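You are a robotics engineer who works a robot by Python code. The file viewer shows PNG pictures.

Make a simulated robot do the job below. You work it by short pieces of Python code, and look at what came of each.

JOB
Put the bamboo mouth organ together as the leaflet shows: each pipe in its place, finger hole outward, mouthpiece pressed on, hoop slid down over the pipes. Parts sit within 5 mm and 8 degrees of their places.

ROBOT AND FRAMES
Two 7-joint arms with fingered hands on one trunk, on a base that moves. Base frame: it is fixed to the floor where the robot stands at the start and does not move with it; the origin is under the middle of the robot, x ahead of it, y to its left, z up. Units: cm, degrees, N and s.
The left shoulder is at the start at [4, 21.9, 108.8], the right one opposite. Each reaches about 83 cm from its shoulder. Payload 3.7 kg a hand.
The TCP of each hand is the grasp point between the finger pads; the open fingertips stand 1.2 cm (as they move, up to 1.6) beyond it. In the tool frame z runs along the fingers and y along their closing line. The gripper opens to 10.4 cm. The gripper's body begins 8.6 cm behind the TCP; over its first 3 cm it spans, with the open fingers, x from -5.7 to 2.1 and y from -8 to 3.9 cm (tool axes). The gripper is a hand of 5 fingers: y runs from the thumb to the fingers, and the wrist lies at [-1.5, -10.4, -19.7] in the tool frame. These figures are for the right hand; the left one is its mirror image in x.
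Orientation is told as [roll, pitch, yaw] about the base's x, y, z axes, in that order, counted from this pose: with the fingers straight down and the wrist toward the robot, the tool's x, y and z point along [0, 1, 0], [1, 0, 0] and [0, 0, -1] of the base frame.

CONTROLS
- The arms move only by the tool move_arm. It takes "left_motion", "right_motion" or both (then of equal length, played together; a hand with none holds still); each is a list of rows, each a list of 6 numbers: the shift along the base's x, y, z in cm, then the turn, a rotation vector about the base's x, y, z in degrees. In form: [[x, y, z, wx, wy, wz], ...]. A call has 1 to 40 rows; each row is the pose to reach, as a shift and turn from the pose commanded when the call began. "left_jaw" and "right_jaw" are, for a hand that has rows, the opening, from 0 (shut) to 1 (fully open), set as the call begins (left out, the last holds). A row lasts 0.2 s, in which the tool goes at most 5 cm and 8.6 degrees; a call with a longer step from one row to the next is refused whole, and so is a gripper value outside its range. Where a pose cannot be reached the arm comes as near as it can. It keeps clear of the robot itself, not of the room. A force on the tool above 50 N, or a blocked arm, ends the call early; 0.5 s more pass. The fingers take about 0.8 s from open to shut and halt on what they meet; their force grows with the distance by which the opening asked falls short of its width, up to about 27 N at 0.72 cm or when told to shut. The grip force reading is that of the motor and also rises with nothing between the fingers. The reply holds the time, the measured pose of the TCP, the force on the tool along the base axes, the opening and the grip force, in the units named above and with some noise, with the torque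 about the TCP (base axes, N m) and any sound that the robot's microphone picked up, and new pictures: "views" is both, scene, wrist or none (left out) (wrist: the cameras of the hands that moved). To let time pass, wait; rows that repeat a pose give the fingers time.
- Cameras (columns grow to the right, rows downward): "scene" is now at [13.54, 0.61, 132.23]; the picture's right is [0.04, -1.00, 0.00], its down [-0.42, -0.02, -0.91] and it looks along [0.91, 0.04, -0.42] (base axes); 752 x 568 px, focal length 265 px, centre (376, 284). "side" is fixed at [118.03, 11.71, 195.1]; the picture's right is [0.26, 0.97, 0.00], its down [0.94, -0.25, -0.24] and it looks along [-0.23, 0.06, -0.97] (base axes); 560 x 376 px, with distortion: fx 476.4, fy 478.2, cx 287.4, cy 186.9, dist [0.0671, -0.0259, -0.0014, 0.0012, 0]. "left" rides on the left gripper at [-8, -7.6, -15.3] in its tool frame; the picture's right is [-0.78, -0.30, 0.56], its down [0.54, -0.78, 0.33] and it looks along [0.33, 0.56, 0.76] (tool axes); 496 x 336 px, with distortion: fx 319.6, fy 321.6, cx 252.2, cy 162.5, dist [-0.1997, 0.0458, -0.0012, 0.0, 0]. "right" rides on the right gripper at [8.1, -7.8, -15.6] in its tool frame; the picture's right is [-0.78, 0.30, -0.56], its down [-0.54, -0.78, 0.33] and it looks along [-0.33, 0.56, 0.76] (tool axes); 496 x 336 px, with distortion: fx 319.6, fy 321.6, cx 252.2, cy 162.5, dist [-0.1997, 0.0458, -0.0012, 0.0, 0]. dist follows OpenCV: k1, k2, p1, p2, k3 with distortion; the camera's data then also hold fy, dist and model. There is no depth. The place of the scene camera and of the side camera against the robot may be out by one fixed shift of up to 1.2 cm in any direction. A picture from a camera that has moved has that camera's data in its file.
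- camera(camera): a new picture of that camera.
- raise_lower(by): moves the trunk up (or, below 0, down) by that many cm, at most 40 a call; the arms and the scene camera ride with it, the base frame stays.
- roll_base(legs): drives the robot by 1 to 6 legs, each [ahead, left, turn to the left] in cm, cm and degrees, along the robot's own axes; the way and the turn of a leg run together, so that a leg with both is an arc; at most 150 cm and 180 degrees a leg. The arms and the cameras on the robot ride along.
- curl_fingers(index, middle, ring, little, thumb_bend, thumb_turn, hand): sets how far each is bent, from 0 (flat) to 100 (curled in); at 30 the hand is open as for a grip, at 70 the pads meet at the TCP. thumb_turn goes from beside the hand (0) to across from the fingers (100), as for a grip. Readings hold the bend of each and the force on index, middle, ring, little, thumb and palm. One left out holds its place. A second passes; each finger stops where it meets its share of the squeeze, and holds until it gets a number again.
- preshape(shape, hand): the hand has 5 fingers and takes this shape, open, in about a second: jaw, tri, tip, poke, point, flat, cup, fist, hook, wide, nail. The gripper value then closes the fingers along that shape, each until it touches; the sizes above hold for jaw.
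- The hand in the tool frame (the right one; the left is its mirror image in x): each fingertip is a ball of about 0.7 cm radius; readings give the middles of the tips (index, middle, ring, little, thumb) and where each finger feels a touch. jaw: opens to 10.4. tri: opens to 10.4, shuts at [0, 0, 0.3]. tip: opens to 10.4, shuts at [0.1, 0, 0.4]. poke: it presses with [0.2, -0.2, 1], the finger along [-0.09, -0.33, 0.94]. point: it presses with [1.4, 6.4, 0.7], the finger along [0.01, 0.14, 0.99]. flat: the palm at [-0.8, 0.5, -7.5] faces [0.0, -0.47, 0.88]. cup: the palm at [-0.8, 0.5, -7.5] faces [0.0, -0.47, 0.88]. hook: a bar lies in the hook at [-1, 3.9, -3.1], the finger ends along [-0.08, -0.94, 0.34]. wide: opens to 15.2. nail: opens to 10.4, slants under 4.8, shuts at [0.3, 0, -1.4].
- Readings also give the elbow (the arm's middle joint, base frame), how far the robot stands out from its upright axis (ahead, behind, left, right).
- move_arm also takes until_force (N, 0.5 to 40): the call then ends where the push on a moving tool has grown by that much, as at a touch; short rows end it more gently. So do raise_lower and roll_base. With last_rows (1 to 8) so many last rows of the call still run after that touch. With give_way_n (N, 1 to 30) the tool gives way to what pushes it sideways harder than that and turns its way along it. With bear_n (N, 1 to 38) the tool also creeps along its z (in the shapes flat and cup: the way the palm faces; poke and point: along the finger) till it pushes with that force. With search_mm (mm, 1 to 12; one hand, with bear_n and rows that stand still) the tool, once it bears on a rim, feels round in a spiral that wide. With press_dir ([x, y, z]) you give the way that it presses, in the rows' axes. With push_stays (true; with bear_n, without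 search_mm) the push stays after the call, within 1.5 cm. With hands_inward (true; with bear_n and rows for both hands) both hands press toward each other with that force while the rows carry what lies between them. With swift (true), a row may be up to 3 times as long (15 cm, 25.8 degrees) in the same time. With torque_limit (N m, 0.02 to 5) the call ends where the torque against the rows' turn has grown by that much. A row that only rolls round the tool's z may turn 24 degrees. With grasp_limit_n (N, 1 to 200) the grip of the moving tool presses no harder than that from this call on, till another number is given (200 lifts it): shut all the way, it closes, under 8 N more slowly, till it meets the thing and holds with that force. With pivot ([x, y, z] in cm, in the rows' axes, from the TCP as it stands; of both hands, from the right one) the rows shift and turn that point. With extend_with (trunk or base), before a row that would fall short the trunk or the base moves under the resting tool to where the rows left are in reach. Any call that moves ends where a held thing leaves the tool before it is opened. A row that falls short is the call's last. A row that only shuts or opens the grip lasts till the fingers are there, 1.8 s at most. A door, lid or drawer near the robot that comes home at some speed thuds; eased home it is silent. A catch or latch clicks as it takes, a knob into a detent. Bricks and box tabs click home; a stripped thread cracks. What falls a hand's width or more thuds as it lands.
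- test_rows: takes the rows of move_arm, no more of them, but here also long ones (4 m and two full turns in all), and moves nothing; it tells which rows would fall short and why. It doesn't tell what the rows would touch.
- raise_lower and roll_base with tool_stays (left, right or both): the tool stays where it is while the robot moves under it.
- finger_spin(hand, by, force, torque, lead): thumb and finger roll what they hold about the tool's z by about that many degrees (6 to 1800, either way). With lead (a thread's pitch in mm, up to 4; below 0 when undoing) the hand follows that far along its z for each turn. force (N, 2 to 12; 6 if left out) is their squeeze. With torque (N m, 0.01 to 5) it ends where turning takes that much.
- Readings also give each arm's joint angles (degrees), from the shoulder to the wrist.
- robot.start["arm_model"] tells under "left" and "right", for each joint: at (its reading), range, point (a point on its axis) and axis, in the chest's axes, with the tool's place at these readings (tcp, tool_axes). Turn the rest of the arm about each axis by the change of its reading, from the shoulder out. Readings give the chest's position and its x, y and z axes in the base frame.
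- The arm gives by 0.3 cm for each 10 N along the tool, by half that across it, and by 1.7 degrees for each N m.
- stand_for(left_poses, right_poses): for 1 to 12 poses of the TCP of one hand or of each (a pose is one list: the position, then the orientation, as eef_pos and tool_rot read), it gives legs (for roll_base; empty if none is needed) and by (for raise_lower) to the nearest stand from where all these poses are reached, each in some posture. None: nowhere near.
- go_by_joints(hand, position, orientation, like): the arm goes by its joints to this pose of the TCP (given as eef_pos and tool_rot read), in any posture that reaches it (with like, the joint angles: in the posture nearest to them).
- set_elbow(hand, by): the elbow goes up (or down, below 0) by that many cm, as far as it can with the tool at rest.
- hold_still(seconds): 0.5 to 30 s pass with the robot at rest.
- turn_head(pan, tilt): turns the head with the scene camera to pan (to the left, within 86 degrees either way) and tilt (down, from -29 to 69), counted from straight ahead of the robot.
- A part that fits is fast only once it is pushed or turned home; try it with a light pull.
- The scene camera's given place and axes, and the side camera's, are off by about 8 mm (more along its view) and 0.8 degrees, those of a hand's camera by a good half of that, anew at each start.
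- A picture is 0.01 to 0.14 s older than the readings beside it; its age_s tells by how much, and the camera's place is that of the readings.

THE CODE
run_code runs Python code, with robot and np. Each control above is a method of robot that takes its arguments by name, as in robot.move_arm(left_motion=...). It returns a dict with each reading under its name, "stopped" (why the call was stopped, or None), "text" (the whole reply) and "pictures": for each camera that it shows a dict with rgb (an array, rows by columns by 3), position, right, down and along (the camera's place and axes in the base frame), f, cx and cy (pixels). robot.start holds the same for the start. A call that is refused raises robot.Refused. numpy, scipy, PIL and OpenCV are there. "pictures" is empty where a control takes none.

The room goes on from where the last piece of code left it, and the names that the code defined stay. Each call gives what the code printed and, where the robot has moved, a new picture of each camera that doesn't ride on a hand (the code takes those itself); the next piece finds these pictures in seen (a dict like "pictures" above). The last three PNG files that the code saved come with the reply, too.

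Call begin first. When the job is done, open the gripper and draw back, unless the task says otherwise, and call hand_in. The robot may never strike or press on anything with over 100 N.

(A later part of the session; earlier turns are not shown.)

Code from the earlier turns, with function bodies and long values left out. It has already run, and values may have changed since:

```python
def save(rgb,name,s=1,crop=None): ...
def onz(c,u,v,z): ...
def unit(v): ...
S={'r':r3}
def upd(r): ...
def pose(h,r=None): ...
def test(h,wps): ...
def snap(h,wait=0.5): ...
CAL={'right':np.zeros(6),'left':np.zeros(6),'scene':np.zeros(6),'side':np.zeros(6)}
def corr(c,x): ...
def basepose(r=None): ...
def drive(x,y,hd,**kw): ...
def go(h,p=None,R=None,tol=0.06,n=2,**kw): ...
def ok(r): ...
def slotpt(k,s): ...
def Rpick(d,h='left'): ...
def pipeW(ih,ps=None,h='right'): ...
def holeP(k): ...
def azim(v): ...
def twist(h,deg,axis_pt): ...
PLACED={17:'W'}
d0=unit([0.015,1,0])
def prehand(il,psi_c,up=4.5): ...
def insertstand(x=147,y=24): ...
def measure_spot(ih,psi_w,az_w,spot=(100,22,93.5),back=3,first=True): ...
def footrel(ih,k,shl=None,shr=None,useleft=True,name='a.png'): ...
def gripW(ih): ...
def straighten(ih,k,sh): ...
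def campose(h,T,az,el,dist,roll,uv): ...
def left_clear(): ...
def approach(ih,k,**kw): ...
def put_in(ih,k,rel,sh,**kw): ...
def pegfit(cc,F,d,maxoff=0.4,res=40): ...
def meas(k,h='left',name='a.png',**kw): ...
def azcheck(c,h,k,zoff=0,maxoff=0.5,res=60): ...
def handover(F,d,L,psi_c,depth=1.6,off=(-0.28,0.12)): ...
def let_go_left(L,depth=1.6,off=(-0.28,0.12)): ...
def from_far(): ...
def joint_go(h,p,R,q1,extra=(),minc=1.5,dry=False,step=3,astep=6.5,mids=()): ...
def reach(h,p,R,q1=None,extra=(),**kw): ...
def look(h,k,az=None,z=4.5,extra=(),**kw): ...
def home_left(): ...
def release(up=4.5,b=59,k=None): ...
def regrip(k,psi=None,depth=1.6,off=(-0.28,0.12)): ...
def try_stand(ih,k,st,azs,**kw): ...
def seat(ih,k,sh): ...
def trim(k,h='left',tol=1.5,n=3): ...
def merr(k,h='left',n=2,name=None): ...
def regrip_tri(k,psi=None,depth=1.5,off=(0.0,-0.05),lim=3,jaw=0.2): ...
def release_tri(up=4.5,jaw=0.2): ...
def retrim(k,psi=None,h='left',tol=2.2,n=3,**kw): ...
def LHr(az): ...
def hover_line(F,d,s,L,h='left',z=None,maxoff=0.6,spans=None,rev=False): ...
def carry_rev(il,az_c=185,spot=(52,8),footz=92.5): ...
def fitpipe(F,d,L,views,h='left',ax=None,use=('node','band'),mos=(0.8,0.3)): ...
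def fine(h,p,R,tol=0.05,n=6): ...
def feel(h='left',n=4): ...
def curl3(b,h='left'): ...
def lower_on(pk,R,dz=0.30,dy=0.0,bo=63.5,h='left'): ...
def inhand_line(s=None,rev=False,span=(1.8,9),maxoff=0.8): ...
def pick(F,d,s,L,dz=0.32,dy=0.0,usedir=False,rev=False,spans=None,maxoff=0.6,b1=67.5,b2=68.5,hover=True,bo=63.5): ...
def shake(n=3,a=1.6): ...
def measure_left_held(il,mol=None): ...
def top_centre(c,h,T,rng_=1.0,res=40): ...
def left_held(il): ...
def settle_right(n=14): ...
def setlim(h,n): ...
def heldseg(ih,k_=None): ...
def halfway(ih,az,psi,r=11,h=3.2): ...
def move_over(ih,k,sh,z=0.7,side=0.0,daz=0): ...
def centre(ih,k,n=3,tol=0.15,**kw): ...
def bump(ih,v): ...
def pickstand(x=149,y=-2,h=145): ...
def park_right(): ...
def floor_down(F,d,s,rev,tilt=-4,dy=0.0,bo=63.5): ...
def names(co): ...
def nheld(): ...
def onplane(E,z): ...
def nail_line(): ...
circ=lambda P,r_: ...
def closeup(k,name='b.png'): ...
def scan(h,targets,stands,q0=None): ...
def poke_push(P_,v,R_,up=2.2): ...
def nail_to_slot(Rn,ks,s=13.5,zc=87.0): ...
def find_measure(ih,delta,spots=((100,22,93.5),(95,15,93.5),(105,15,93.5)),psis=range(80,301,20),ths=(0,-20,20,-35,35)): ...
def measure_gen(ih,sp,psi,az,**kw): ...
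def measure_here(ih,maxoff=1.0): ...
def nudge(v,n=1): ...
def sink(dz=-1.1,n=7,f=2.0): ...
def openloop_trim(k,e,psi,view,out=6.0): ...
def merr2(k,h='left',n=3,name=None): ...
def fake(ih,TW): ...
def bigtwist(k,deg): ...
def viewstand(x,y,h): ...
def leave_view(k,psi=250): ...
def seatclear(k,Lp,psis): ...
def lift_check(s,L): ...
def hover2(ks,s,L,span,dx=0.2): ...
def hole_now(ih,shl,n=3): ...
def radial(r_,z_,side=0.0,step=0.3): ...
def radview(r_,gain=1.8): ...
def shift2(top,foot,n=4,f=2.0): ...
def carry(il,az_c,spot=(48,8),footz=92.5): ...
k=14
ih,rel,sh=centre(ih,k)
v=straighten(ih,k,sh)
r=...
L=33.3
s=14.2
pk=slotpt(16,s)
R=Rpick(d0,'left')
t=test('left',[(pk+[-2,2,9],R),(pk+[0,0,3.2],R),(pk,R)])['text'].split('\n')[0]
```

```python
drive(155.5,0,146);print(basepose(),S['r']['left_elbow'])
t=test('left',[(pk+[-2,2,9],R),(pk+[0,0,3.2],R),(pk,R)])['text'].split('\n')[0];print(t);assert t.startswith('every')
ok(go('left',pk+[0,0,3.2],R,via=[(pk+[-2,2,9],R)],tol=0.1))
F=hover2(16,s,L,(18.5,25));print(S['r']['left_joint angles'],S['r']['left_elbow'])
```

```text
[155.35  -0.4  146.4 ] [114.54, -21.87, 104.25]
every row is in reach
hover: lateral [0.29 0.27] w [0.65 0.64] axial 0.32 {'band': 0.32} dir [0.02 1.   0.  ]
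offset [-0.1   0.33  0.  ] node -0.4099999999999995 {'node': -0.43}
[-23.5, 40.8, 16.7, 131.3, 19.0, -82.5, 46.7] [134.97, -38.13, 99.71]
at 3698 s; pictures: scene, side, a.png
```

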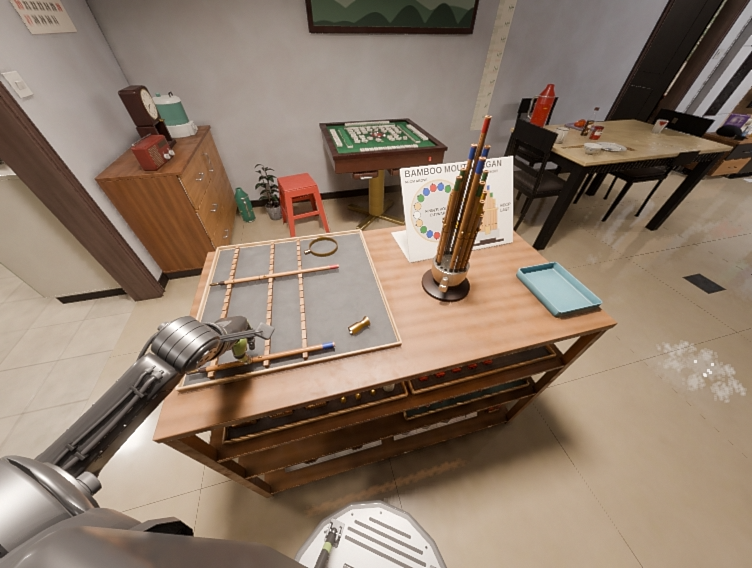

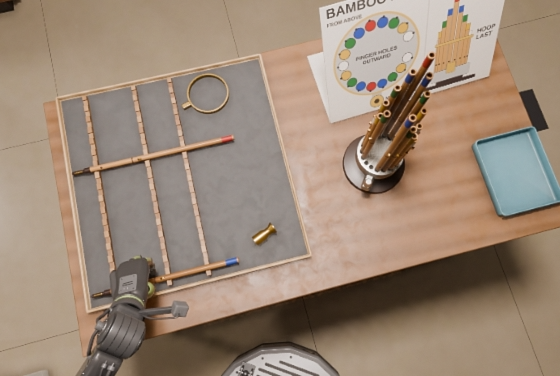

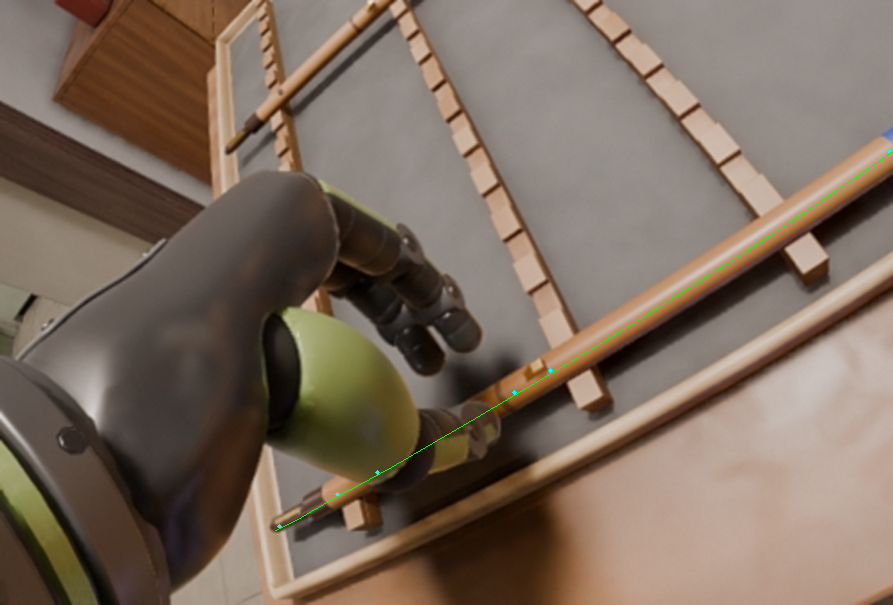

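```python
c=snap('left');cc=corr(c,CAL['left'])
for (u,v) in [(600,428),(500,487),(700,366),(600,448)]: print(onz(cc,u/1.8,v/1.8,84.3))
F=slotpt(16,0)+np.array([-0.08,-0.1,0]);print(F+s*d0)
rim=onz(cc,500/1.8,487/1.8,84.3)[0];assert rim-(F+s*d0)[0]>2.45
il=pick(F,d0,s,L,hover=False,dz=0.36,b2=68.8)
shake()
```

```text
[108.24 -12.76  84.3 ]
[108.36 -17.22  84.3 ]
[108.16  -8.72  84.3 ]
[108.87 -13.07  84.3 ]
[105.3  -15.78  84.2 ]
at [ 0.04 -0.02  0.04] [0.0, 0.0, 0.0, 0.0, 0.1, 0.0]
  t 3706.2 z 84.55 Fz 0.20 ff [0.8 0.5 2.6] tipz [0.42 0.38 0.31] touchz [0.42 0.36 0.32] dz [ 0.   -0.02  0.01] y [ 0.48  0.46 -0.72] b [67.0, 67.0, 65.0]
  t 3708.1 z 84.55 Fz 0.56 ff [1.6 1.1 4.4] tipz [0.41 0.42 0.4 ] touchz [0.43 0.36 0.43] dz [ 0.02 -0.06  0.03] y [ 0.49  0.55 -0.77] b [67.0, 67.0, 68.0]
  t 3710.6 z 85.13 Fz -0.55 ff [2.4 1.8 4.3] tipz [0.46 0.47 0.33] touchz [0.42 0.36 0.38] dz [-0.04 -0.11  0.05] y [ 0.6   0.59 -0.72] b [66.0, 66.0, 68.0]
offset at grip 0.24 along [ 0.    0.89 -0.46] slope -0.6 deg w [0.55 0.52]
None
  t 3715.2 z 85.14 Fz -0.21 ff [2.3 1.8 4.2] tipz [0.46 0.47 0.33] touchz [0.46 0.39 0.41] dz [ 0.   -0.08  0.08] y [ 0.62  0.59 -0.69] b [66.0, 66.0, 68.0]
offset at grip 0.28 along [-0.    0.89 -0.45] slope -0.7 deg w [0.54 0.54]
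at 3716 s; pictures: scene, side, a.png
```

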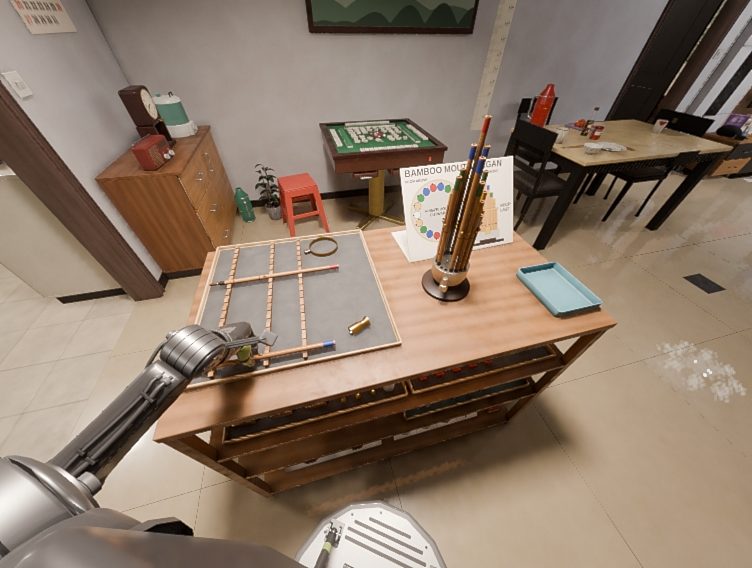

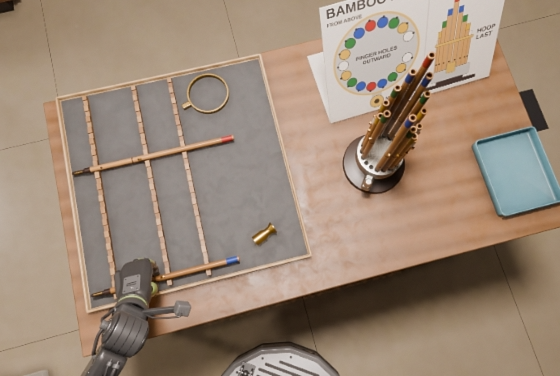

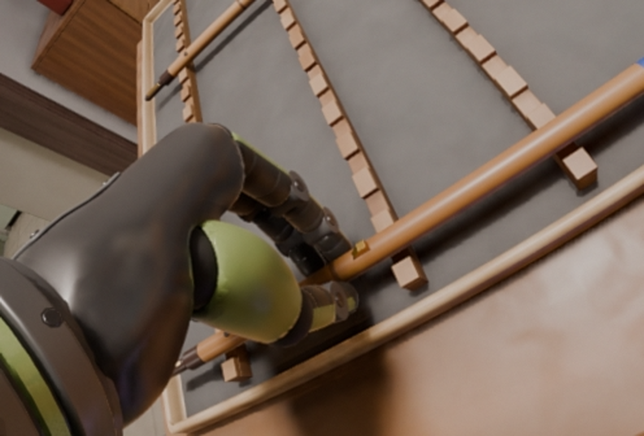

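```python
carry(il,105,footz=91)
F,d=prehand(il,-30)
```

```text
lowest 88.4 nearest to organ axis 26.3
  t 3726.6 z 105.13 Fz -0.04 ff [2.4 1.8 4.2] tipz [0.46 0.47 0.33] touchz [0.39 0.38 0.41] dz [-0.08 -0.09  0.08] y [ 0.65  0.58 -0.72] b [66.0, 66.0, 68.0]
[134.87, -20.34, 90.95] [0.5, 12.0, -3.0, 119.8, 62.0, -39.3, 49.6]
top seen [-0.19  0.18  0.  ] score 1.34 ax {'band': 0.18} in left tool [-19.28   0.19   0.49]
at 3733 s; pictures: scene, side, a.png
```

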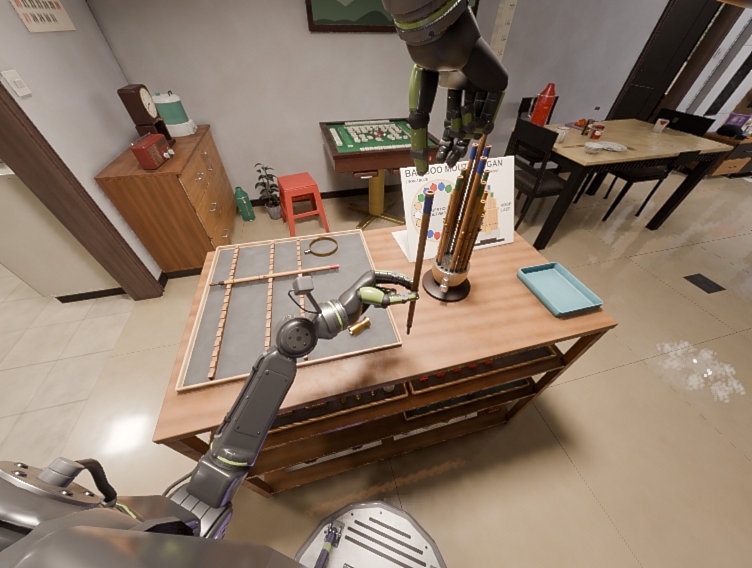

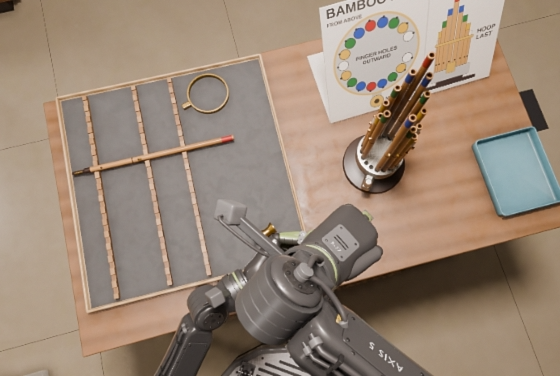

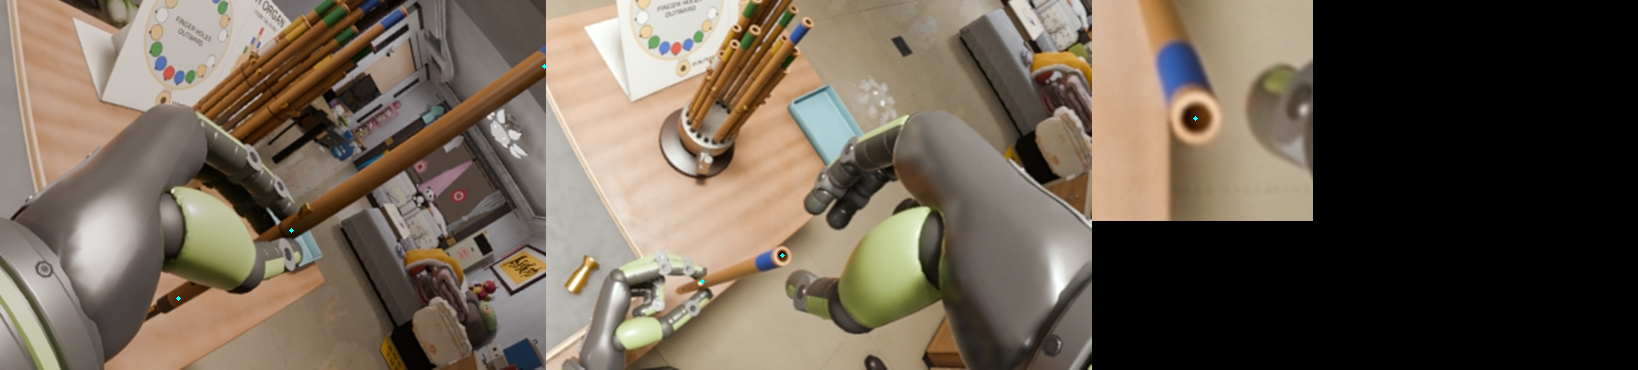

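```python
ih=handover(F,d,L,-30,off=(-0.17,0.12))
print(S['r']['left_elbow'])
upd(robot.set_elbow(hand='left',by=8));print(S['r']['left_elbow'],S['r']['left_joint angles'])
```

```text
3743.2 ff [0.5, 3.1, 0.0, 0.0, 3.6, 0.1] b [67, 68, 100, 100, 68, 100] tips [[1.05, 0.36], [0.96, 0.26], [-1.03, 0.23]] touch [[0.22, 0.62, 0.41], [-0.73, 0.62, 0.24], [-0.09, -0.41, 0.29]] g 3.9 o 0.61
3746.5 ff [1.8, 3.5, 0.1, 0.0, 3.9, 0.0] b [67, 66, 100, 100, 69, 100] tips [[0.75, 0.4], [1.2, 0.4], [-0.82, 0.36]] touch [[0.2, 0.65, 0.49], [-0.81, 0.81, 0.38], [-0.22, -0.25, 0.2]] g 4.9 o 0.38
3750.7 ff [1.8, 3.6, 0.0, 0.1, 4.0, 0.0] b [67, 66, 100, 100, 69, 100] tips [[0.75, 0.4], [1.2, 0.4], [-0.82, 0.36]] touch [[0.24, 0.68, 0.57], [-0.82, 0.76, 0.49], [-0.3, -0.31, 0.33]] g 4.8 o 0.37
[134.28, -26.9, 92.68]
[126.77, -35.68, 100.95] [-3.8, 48.7, -12.4, 121.0, 87.7, -10.6, 49.6]
at 3752 s; pictures: scene, side
```

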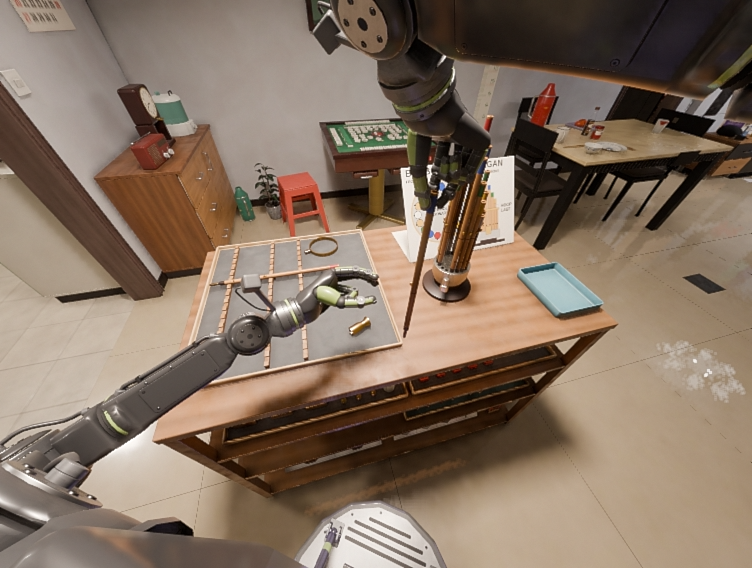

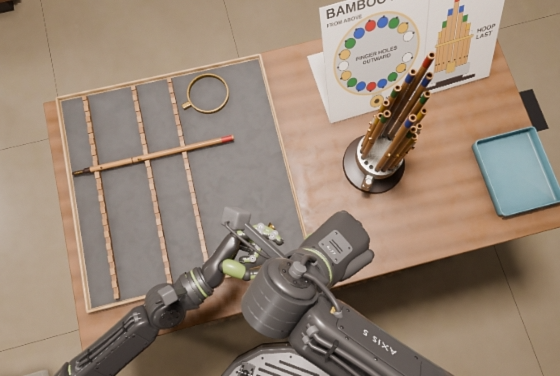

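```python
insertstand(147,24)
ih=measure_spot(ih,190,265,spot=(100,22,92))
print({a:np.round(ih[a],2) for a in ('F','d','u','tl')},S['r']['left_elbow'])
```

```text
[ 146.4    24.11 -180.2 ]
3757.2 ff [1.8, 3.6, 0.0, 0.0, 4.0, 0.0] b [67, 66, 100, 100, 69, 100] tips [[0.75, 0.4], [1.2, 0.4], [-0.82, 0.36]] touch [[0.07, 0.8, 0.55], [-0.8, 0.77, 0.51], [-0.27, -0.19, 0.33]] g 4.7 o 0.37
path clearance 3.9 margin 31
F [-0.46 -1.37 32.46] d [  0.9   5.9 -99.8] tl [ 0.04 -0.01 -0.03] res [-0.5  0.5  0.2 -0.1  0.1  0.  -0.3 -2.8  0.5] LM [(14.3, -0.03), (4.3, 0.0), (14.3, 0.03)]
F [-1.11 -0.92 32.39] d [  0.7   6.6 -99.8] tl [ 0.79 -0.44 -0.08] res [ 0.1 -0.2 -0.1 -0.1 -0.2  0.7 -2.8  0.8 -7.5  1.9] LM [(14.3, 0.03), (4.3, -0.07), (14.3, 0.33), (4.3, -0.17)]
hole az 330.0 th 51 s 6.87 c 0.99 delta 140.1
{'F': array([-1.11, -0.92, 32.39]), 'd': array([ 0.01,  0.07, -1.  ]), 'u': array([ 0.64, -0.77, -0.05]), 'tl': array([ 0.79, -0.44, -0.08])} [133.55, -12.08, 94.93]
at 3768 s; pictures: scene, side, a.png
```

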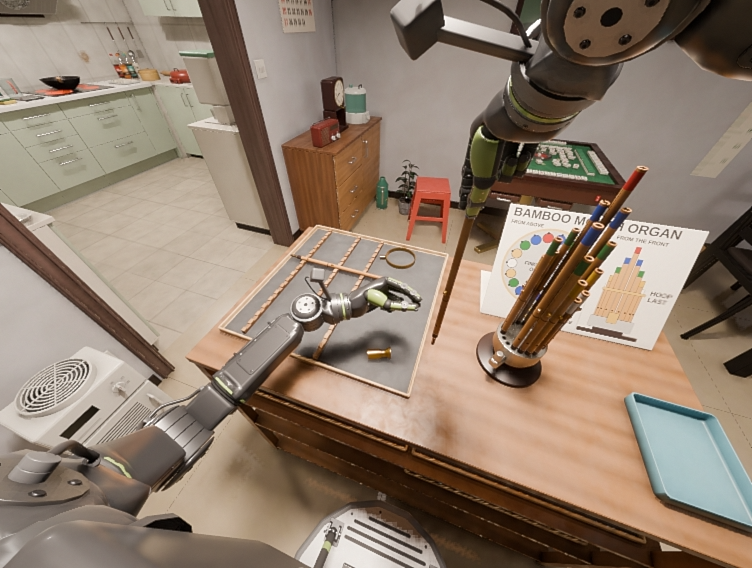

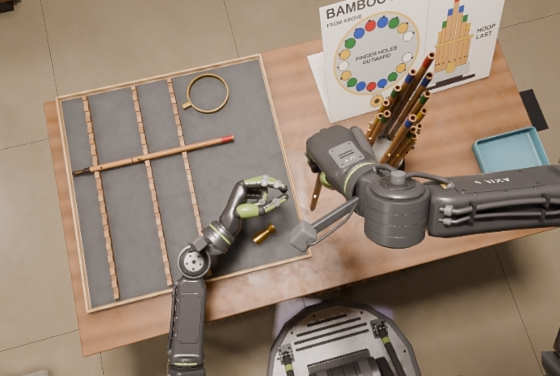

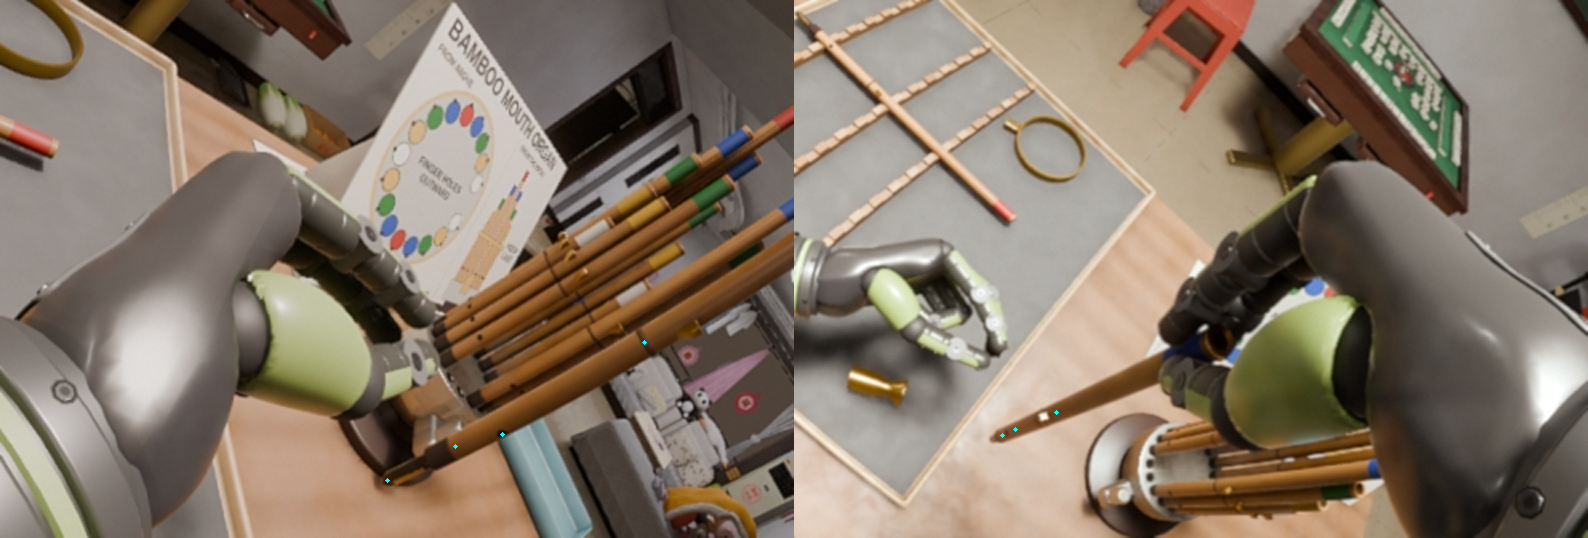

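```python
ih['F']=np.array([-0.46,-1.5,32.46]);ih['d']=unit([0.009,0.062,-1]);ih['tl']=np.zeros(3)
left_clear()
ih=measure_spot(ih,185,250,spot=(103,21,92))
print({a:np.round(ih[a],2) for a in ('F','d','u','tl')})
```

```text
path clearance 3.9 margin 44
F [-0.51 -1.54 32.18] d [  1.    6.6 -99.8] tl [ 0.01 -0.   -0.03] res [-0.5  0.4  0.1 -0.1  0.1 -0.  -0.3 -3.   0.7] LM [(14.3, 0.0), (4.3, 0.0), (14.3, 0.03)]
F [-1.1  -0.95 32.19] d [  0.8   6.9 -99.8] tl [ 0.74 -0.44 -0.08] res [ 0.  -0.2 -0.  -0.1 -0.   0.5 -3.2  0.8 -7.4  2.2] LM [(14.3, 0.0), (4.3, -0.06), (14.3, 0.37), (4.3, -0.17)]
hole az 329.5 th 65 s 6.92 c 1.02 delta 144.4
{'F': array([-1.1 , -0.95, 32.19]), 'd': array([ 0.01,  0.07, -1.  ]), 'u': array([ 0.58, -0.81, -0.05]), 'tl': array([ 0.74, -0.44, -0.08])}
at 3775 s; pictures: scene, side, a.png
```

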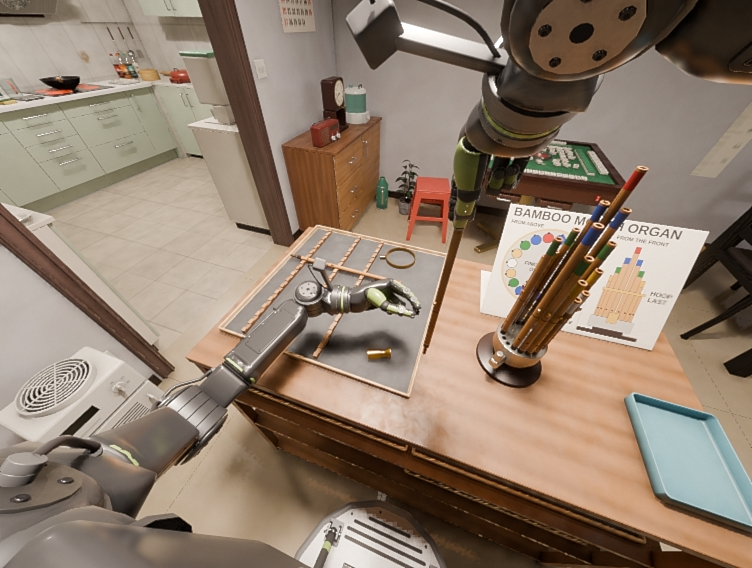

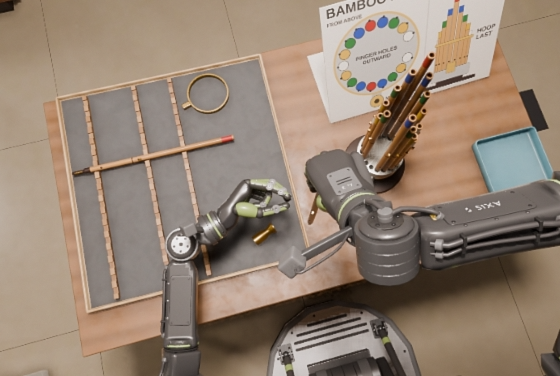

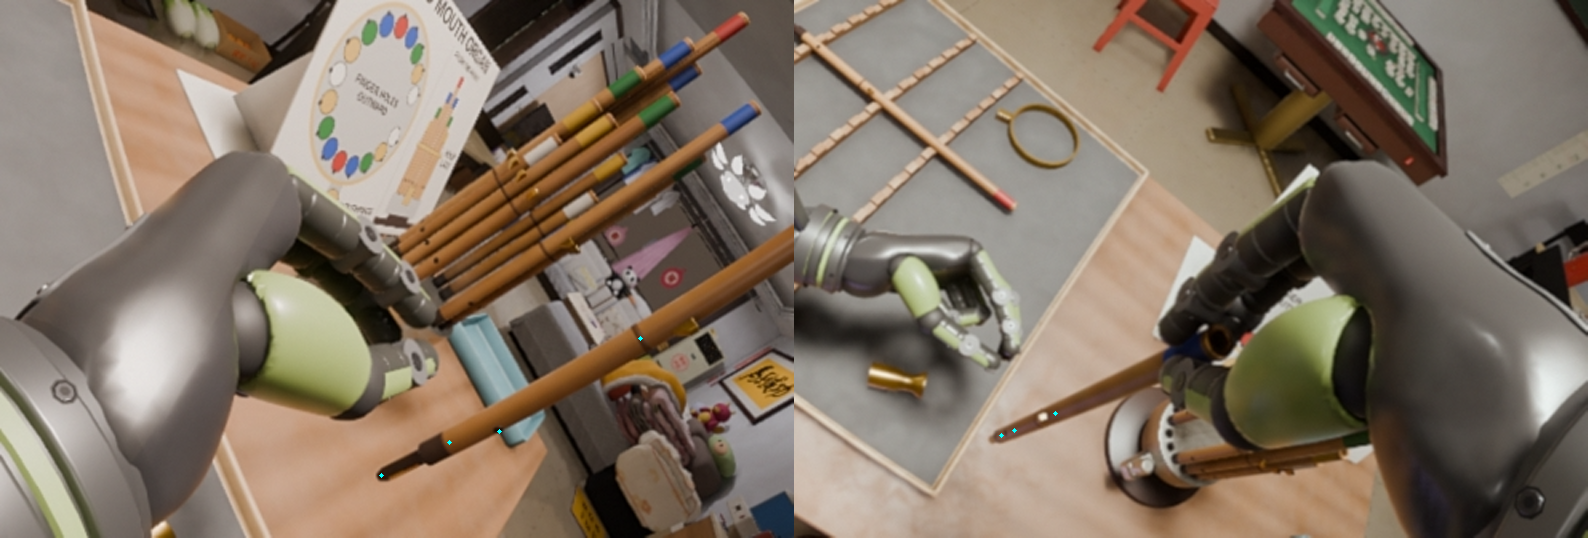

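```python
ih['F']=np.array([-0.51,-1.56,32.18]);ih['d']=unit([0.010,0.066,-1]);ih['tl']=np.zeros(3)
u=np.array([np.sin(np.radians(139)),np.cos(np.radians(139)),0]);ih['u']=unit(u-(u@ih['d'])*ih['d']);ih['ureal']=ih['u'].copy()
print(azim(pose('right')[1]@ih['u'])-azim(pose('right')[1][:,1]))
k=12
left_clear()
approach(ih,k,r_trav=10,h_trav=3.0,r_end=2.4,h_end=2.0)
print(pipeW(ih)[0]-holeP(k),azim(pose('right')[1][:,1]),S['r']['right_joint angles'])
ex=heldseg(ih,k)
x=look('left',k,338,z=3.0,extra=ex,els=(28,35),dists=(24,28),rolls=range(-120,121,20),uvs=((150,190),(70,200),(250,45)))
ih2,rel,sh=footrel(ih,k)
```

```text
138.95777985181198
seat clearance {'pipes': 0.5, 'chest': 24.7, 'leaflet': 29.9, 'table': 35.0}
path 3.4 17.290019054751696 every row is in reach
3781.4 ff [1.9, 3.6, 0.0, 0.0, 3.9, 0.0] b [67, 66, 100, 100, 69, 100] tips [[0.75, 0.4], [1.2, 0.4], [-0.82, 0.36]] touch [[0.25, 0.72, 0.48], [-0.78, 0.87, 0.41], [-0.31, -0.18, 0.28]] g 4.6 o 0.33
[ 1.29 -2.53  1.96] 153.6 [128.4, 23.3, -98.8, 90.4, 84.4, -96.4, 88.1]
path clearance 3.8 margin 35
look left 12 338 28 24 (250, 45) 0 [41.5, 18.7, -59.5, 108.3, 19.7, -72.6, 41.9]
rel [ 1.47 -2.49  1.98] moved [ 0.31 -0.04] shl [-0.21 -0.04] 2 shr [0. 0.] 0 peg -0.05 sc 13.8 lean [-0.79  0.44]
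at 3787 s; pictures: scene, side, a.png
```

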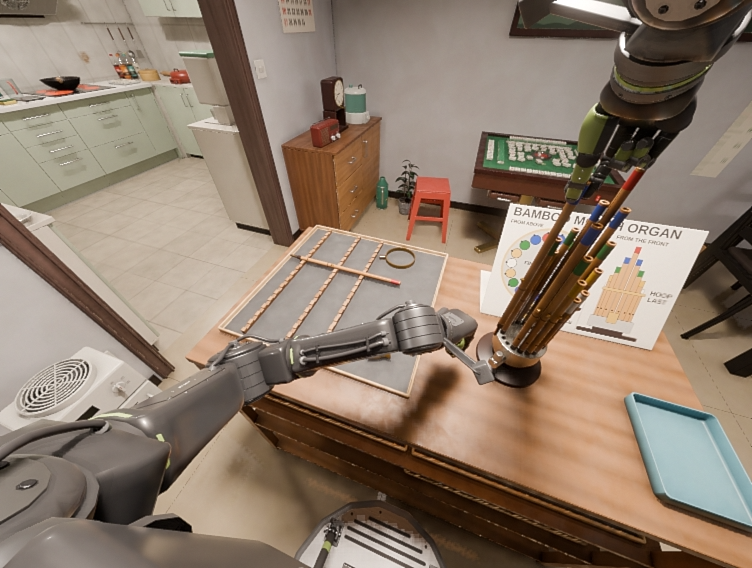

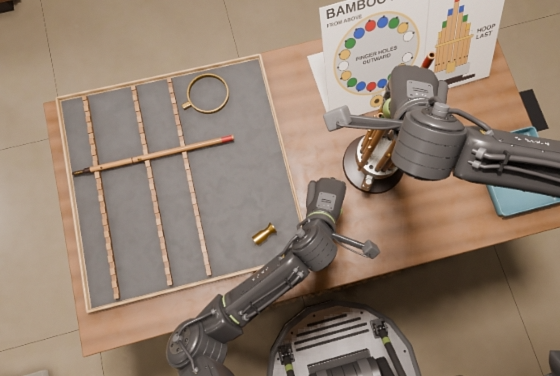

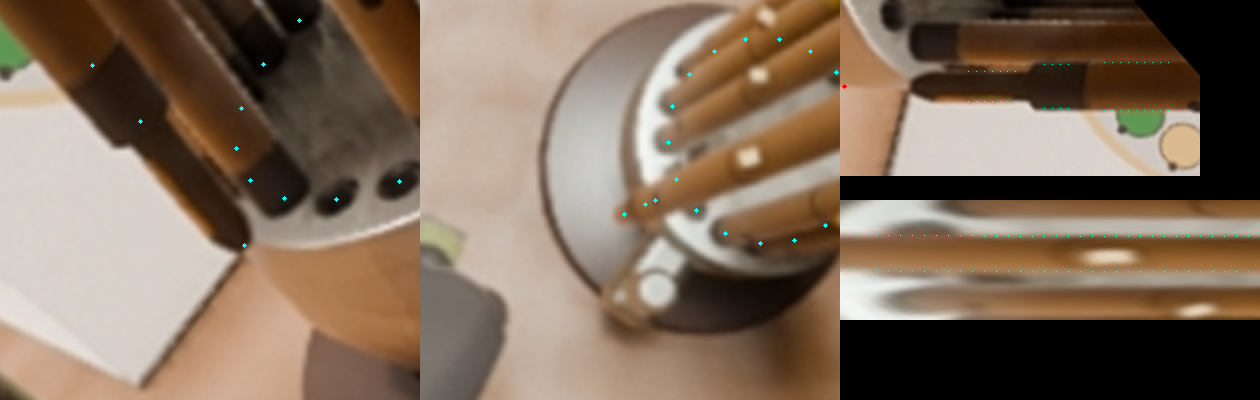

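```python
ih=ih2;sh=np.array([-0.15,0.0,0])
move_over(ih,k,sh,z=0.8,side=0.3)
closeup(k);print(pipeW(ih)[0]-holeP(k),gripW(ih)-holeP(k))
```

```text
[-0.22  0.13  0.88] [-0.13  0.05 32.69]
at 3791 s; pictures: scene, side, b.png
```

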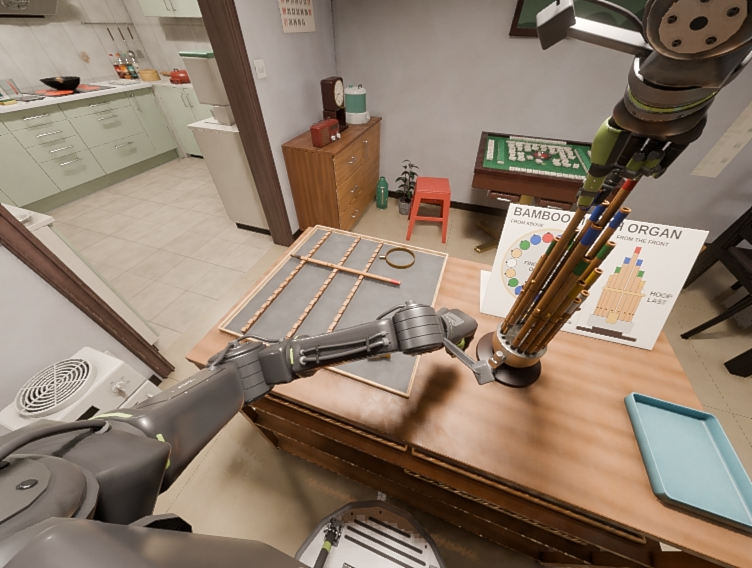

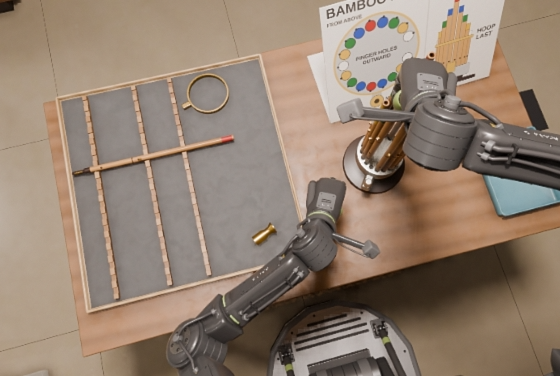

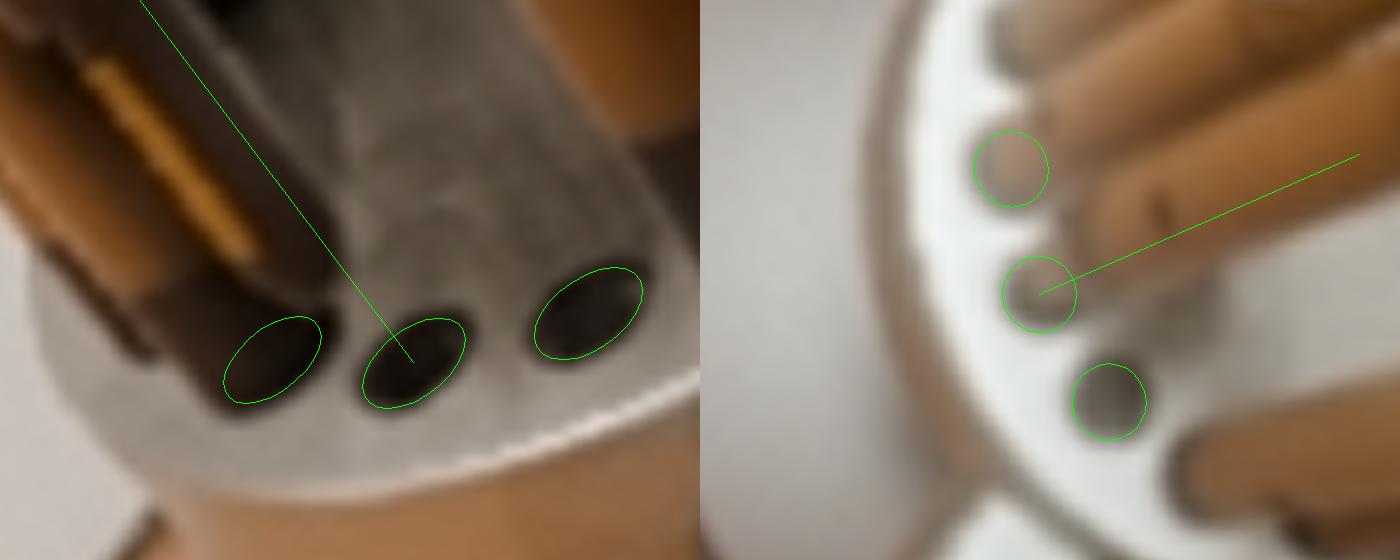

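```python
nudge([0.25,0.14,-0.35]);closeup(k)
```

```text
None [-0.02  0.27  0.46]
at 3792 s; pictures: scene, side, b.png
```

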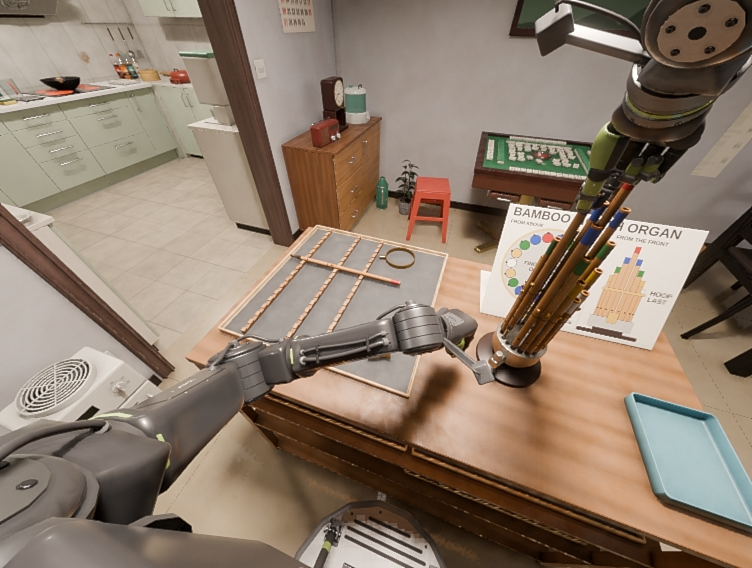

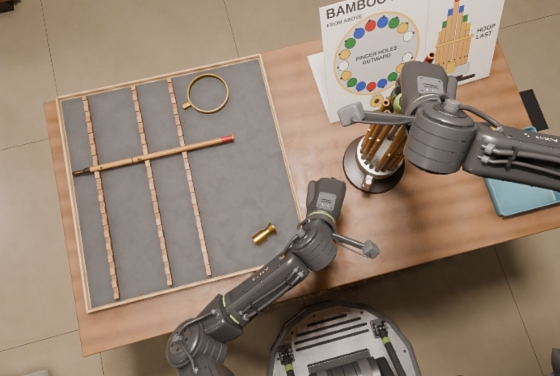

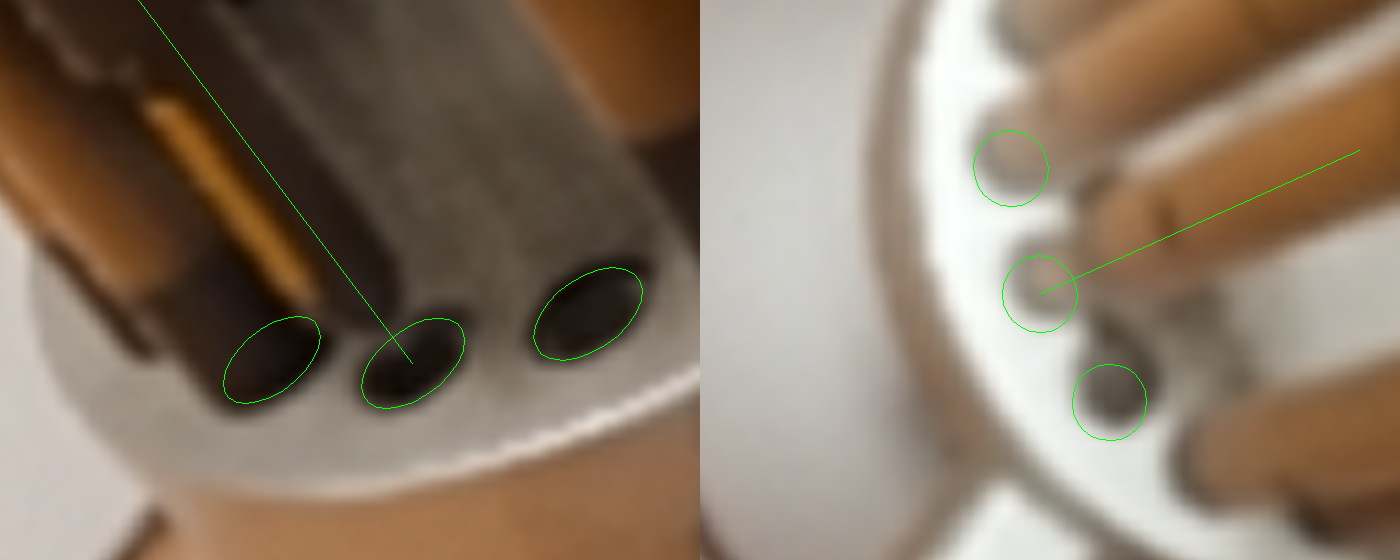

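```python
r=sink(-1.6,11);closeup(k);print(gripW(ih)-holeP(k))
```

```text
None [-0.02  0.24 -1.27] [2.0, 3.9, 0.0, 0.1, 3.9, 0.0]
[ 0.07  0.2  30.52]
at 3795 s; pictures: scene, side, b.png
```

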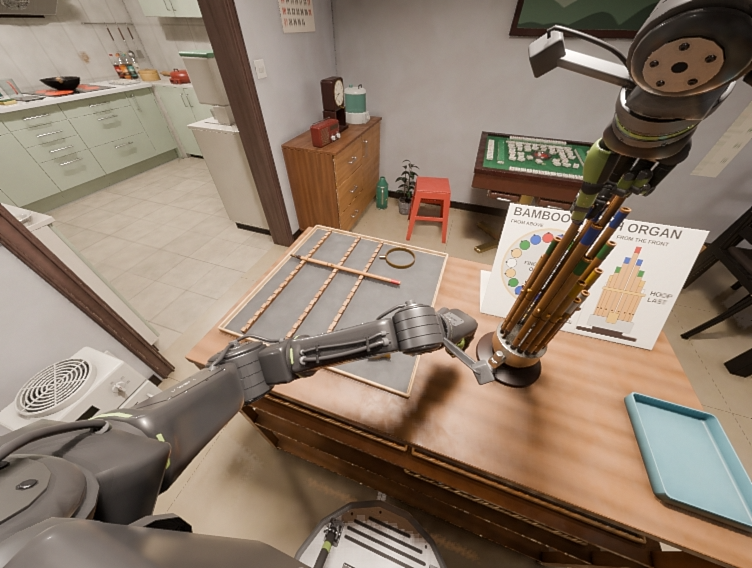

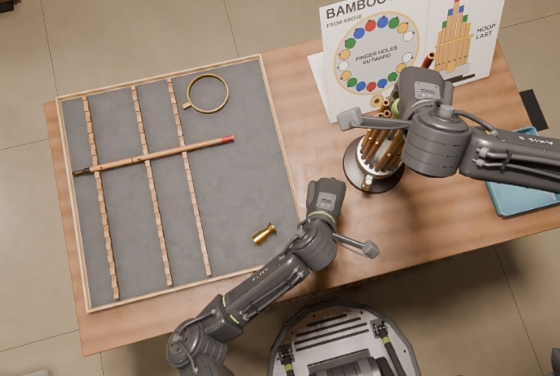

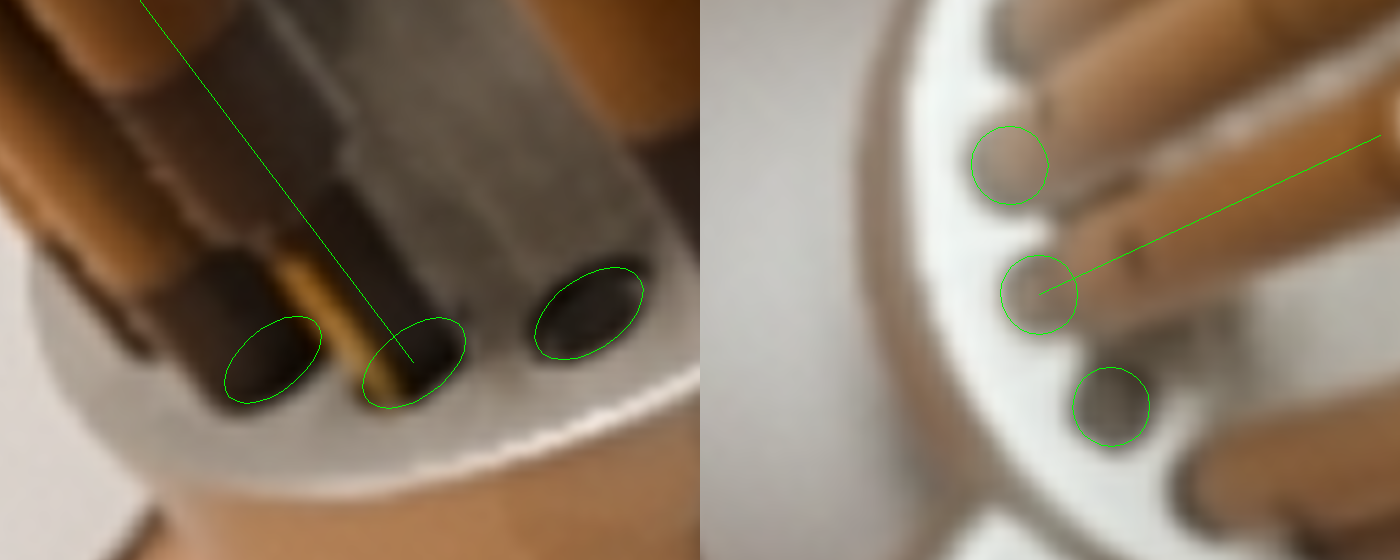

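```python
nudge([-0.15,-0.15,-0.5])
r=sink(-1.7,12,2.0)
if not r['stopped']: r=sink(-0.5,5,1.8)
PLACED[12]='B'
x=look('left',k,300,z=6,els=(20,28),dists=(24,28),rolls=range(-120,121,20),uvs=((150,190),(70,200),(250,45)))
e=merr2(k,name='a.png');save(snap('right')['rgb'],'b.png',1.5)
```

```text
None [-0.13 -0.06 -1.78]
stopped in row 13 (right hand): the force on the tool changed by as much as was asked; the commanded pose now lies on the row's line, as far along as the tool got [-0.15  0.03 -3.2 ] [2.0, 3.9, 0.1, 0.1, 4.1, 0.0]
path clearance 3.7 margin 37
look left 12 300 20 24 (70, 200) -40 [37.3, 26.3, -50.7, 89.1, 43.3, -9.5, 36.6]
  err 12 edge [5.6 5.7 5.8] collar [-3.2 -3.6 -3.6]
at 3804 s; pictures: scene, side, a.png, b.png
```

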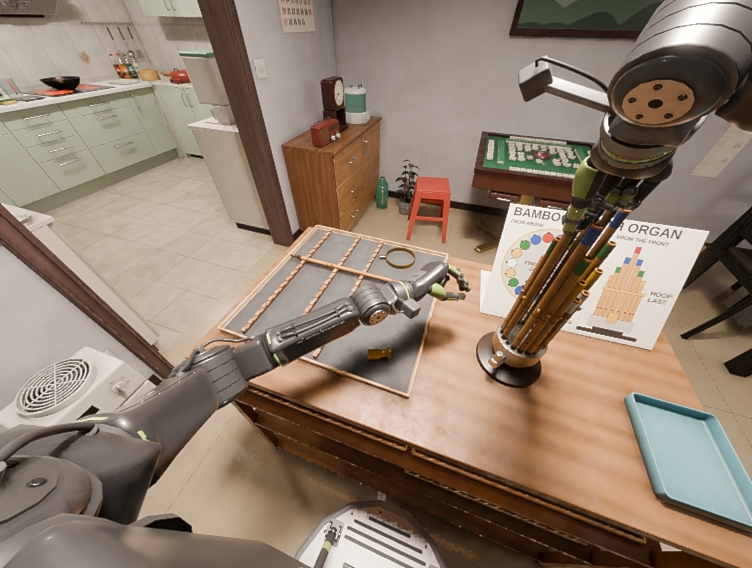

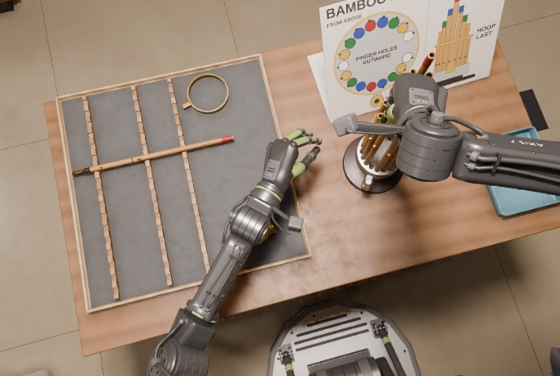

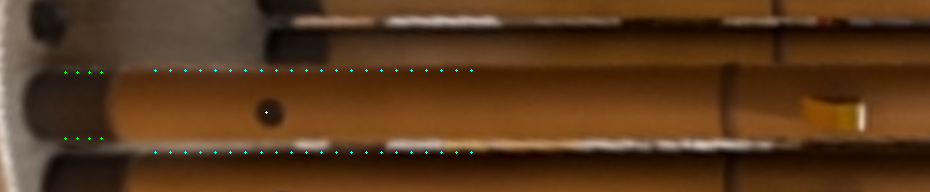

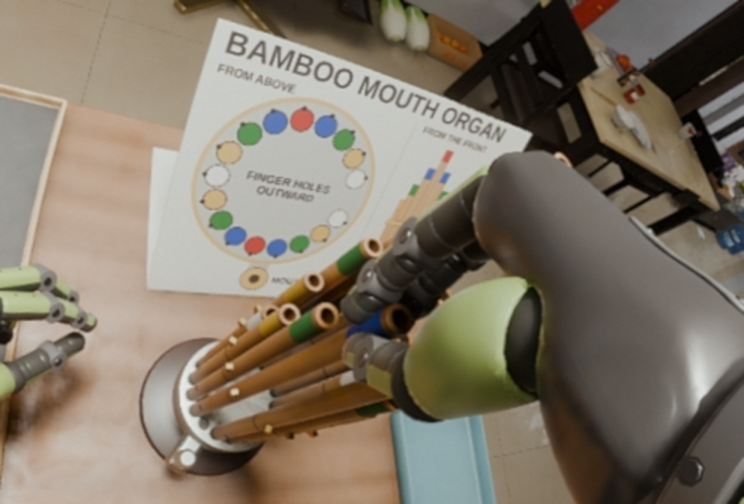

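```python
nudge([0,0,0.06]);twist('right',2.5,holeP(k));merr2(k)
release_tri(4.5,0.17)
e=merr2(k,name='a.png');merr2(14,name='b.png');merr2(11,name='c.png')
```

```text
None [-0.18  0.03 -3.18]
  err 12 edge [7.  7.7 7.7] collar [-2.3 -1.6 -1.2]
  err 12 edge [7.6 7.9 8. ] collar [-2.6 -1.8 -1.3]
  err 14 edge [-5.8 -5.5 -5.7] collar [2.3 2.7 2.4]
  err 11 edge [3.8 4.7 3.4] collar [-3.2 -4.  -3.1]
at 3816 s; pictures: scene, side, a.png, b.png, c.png
```

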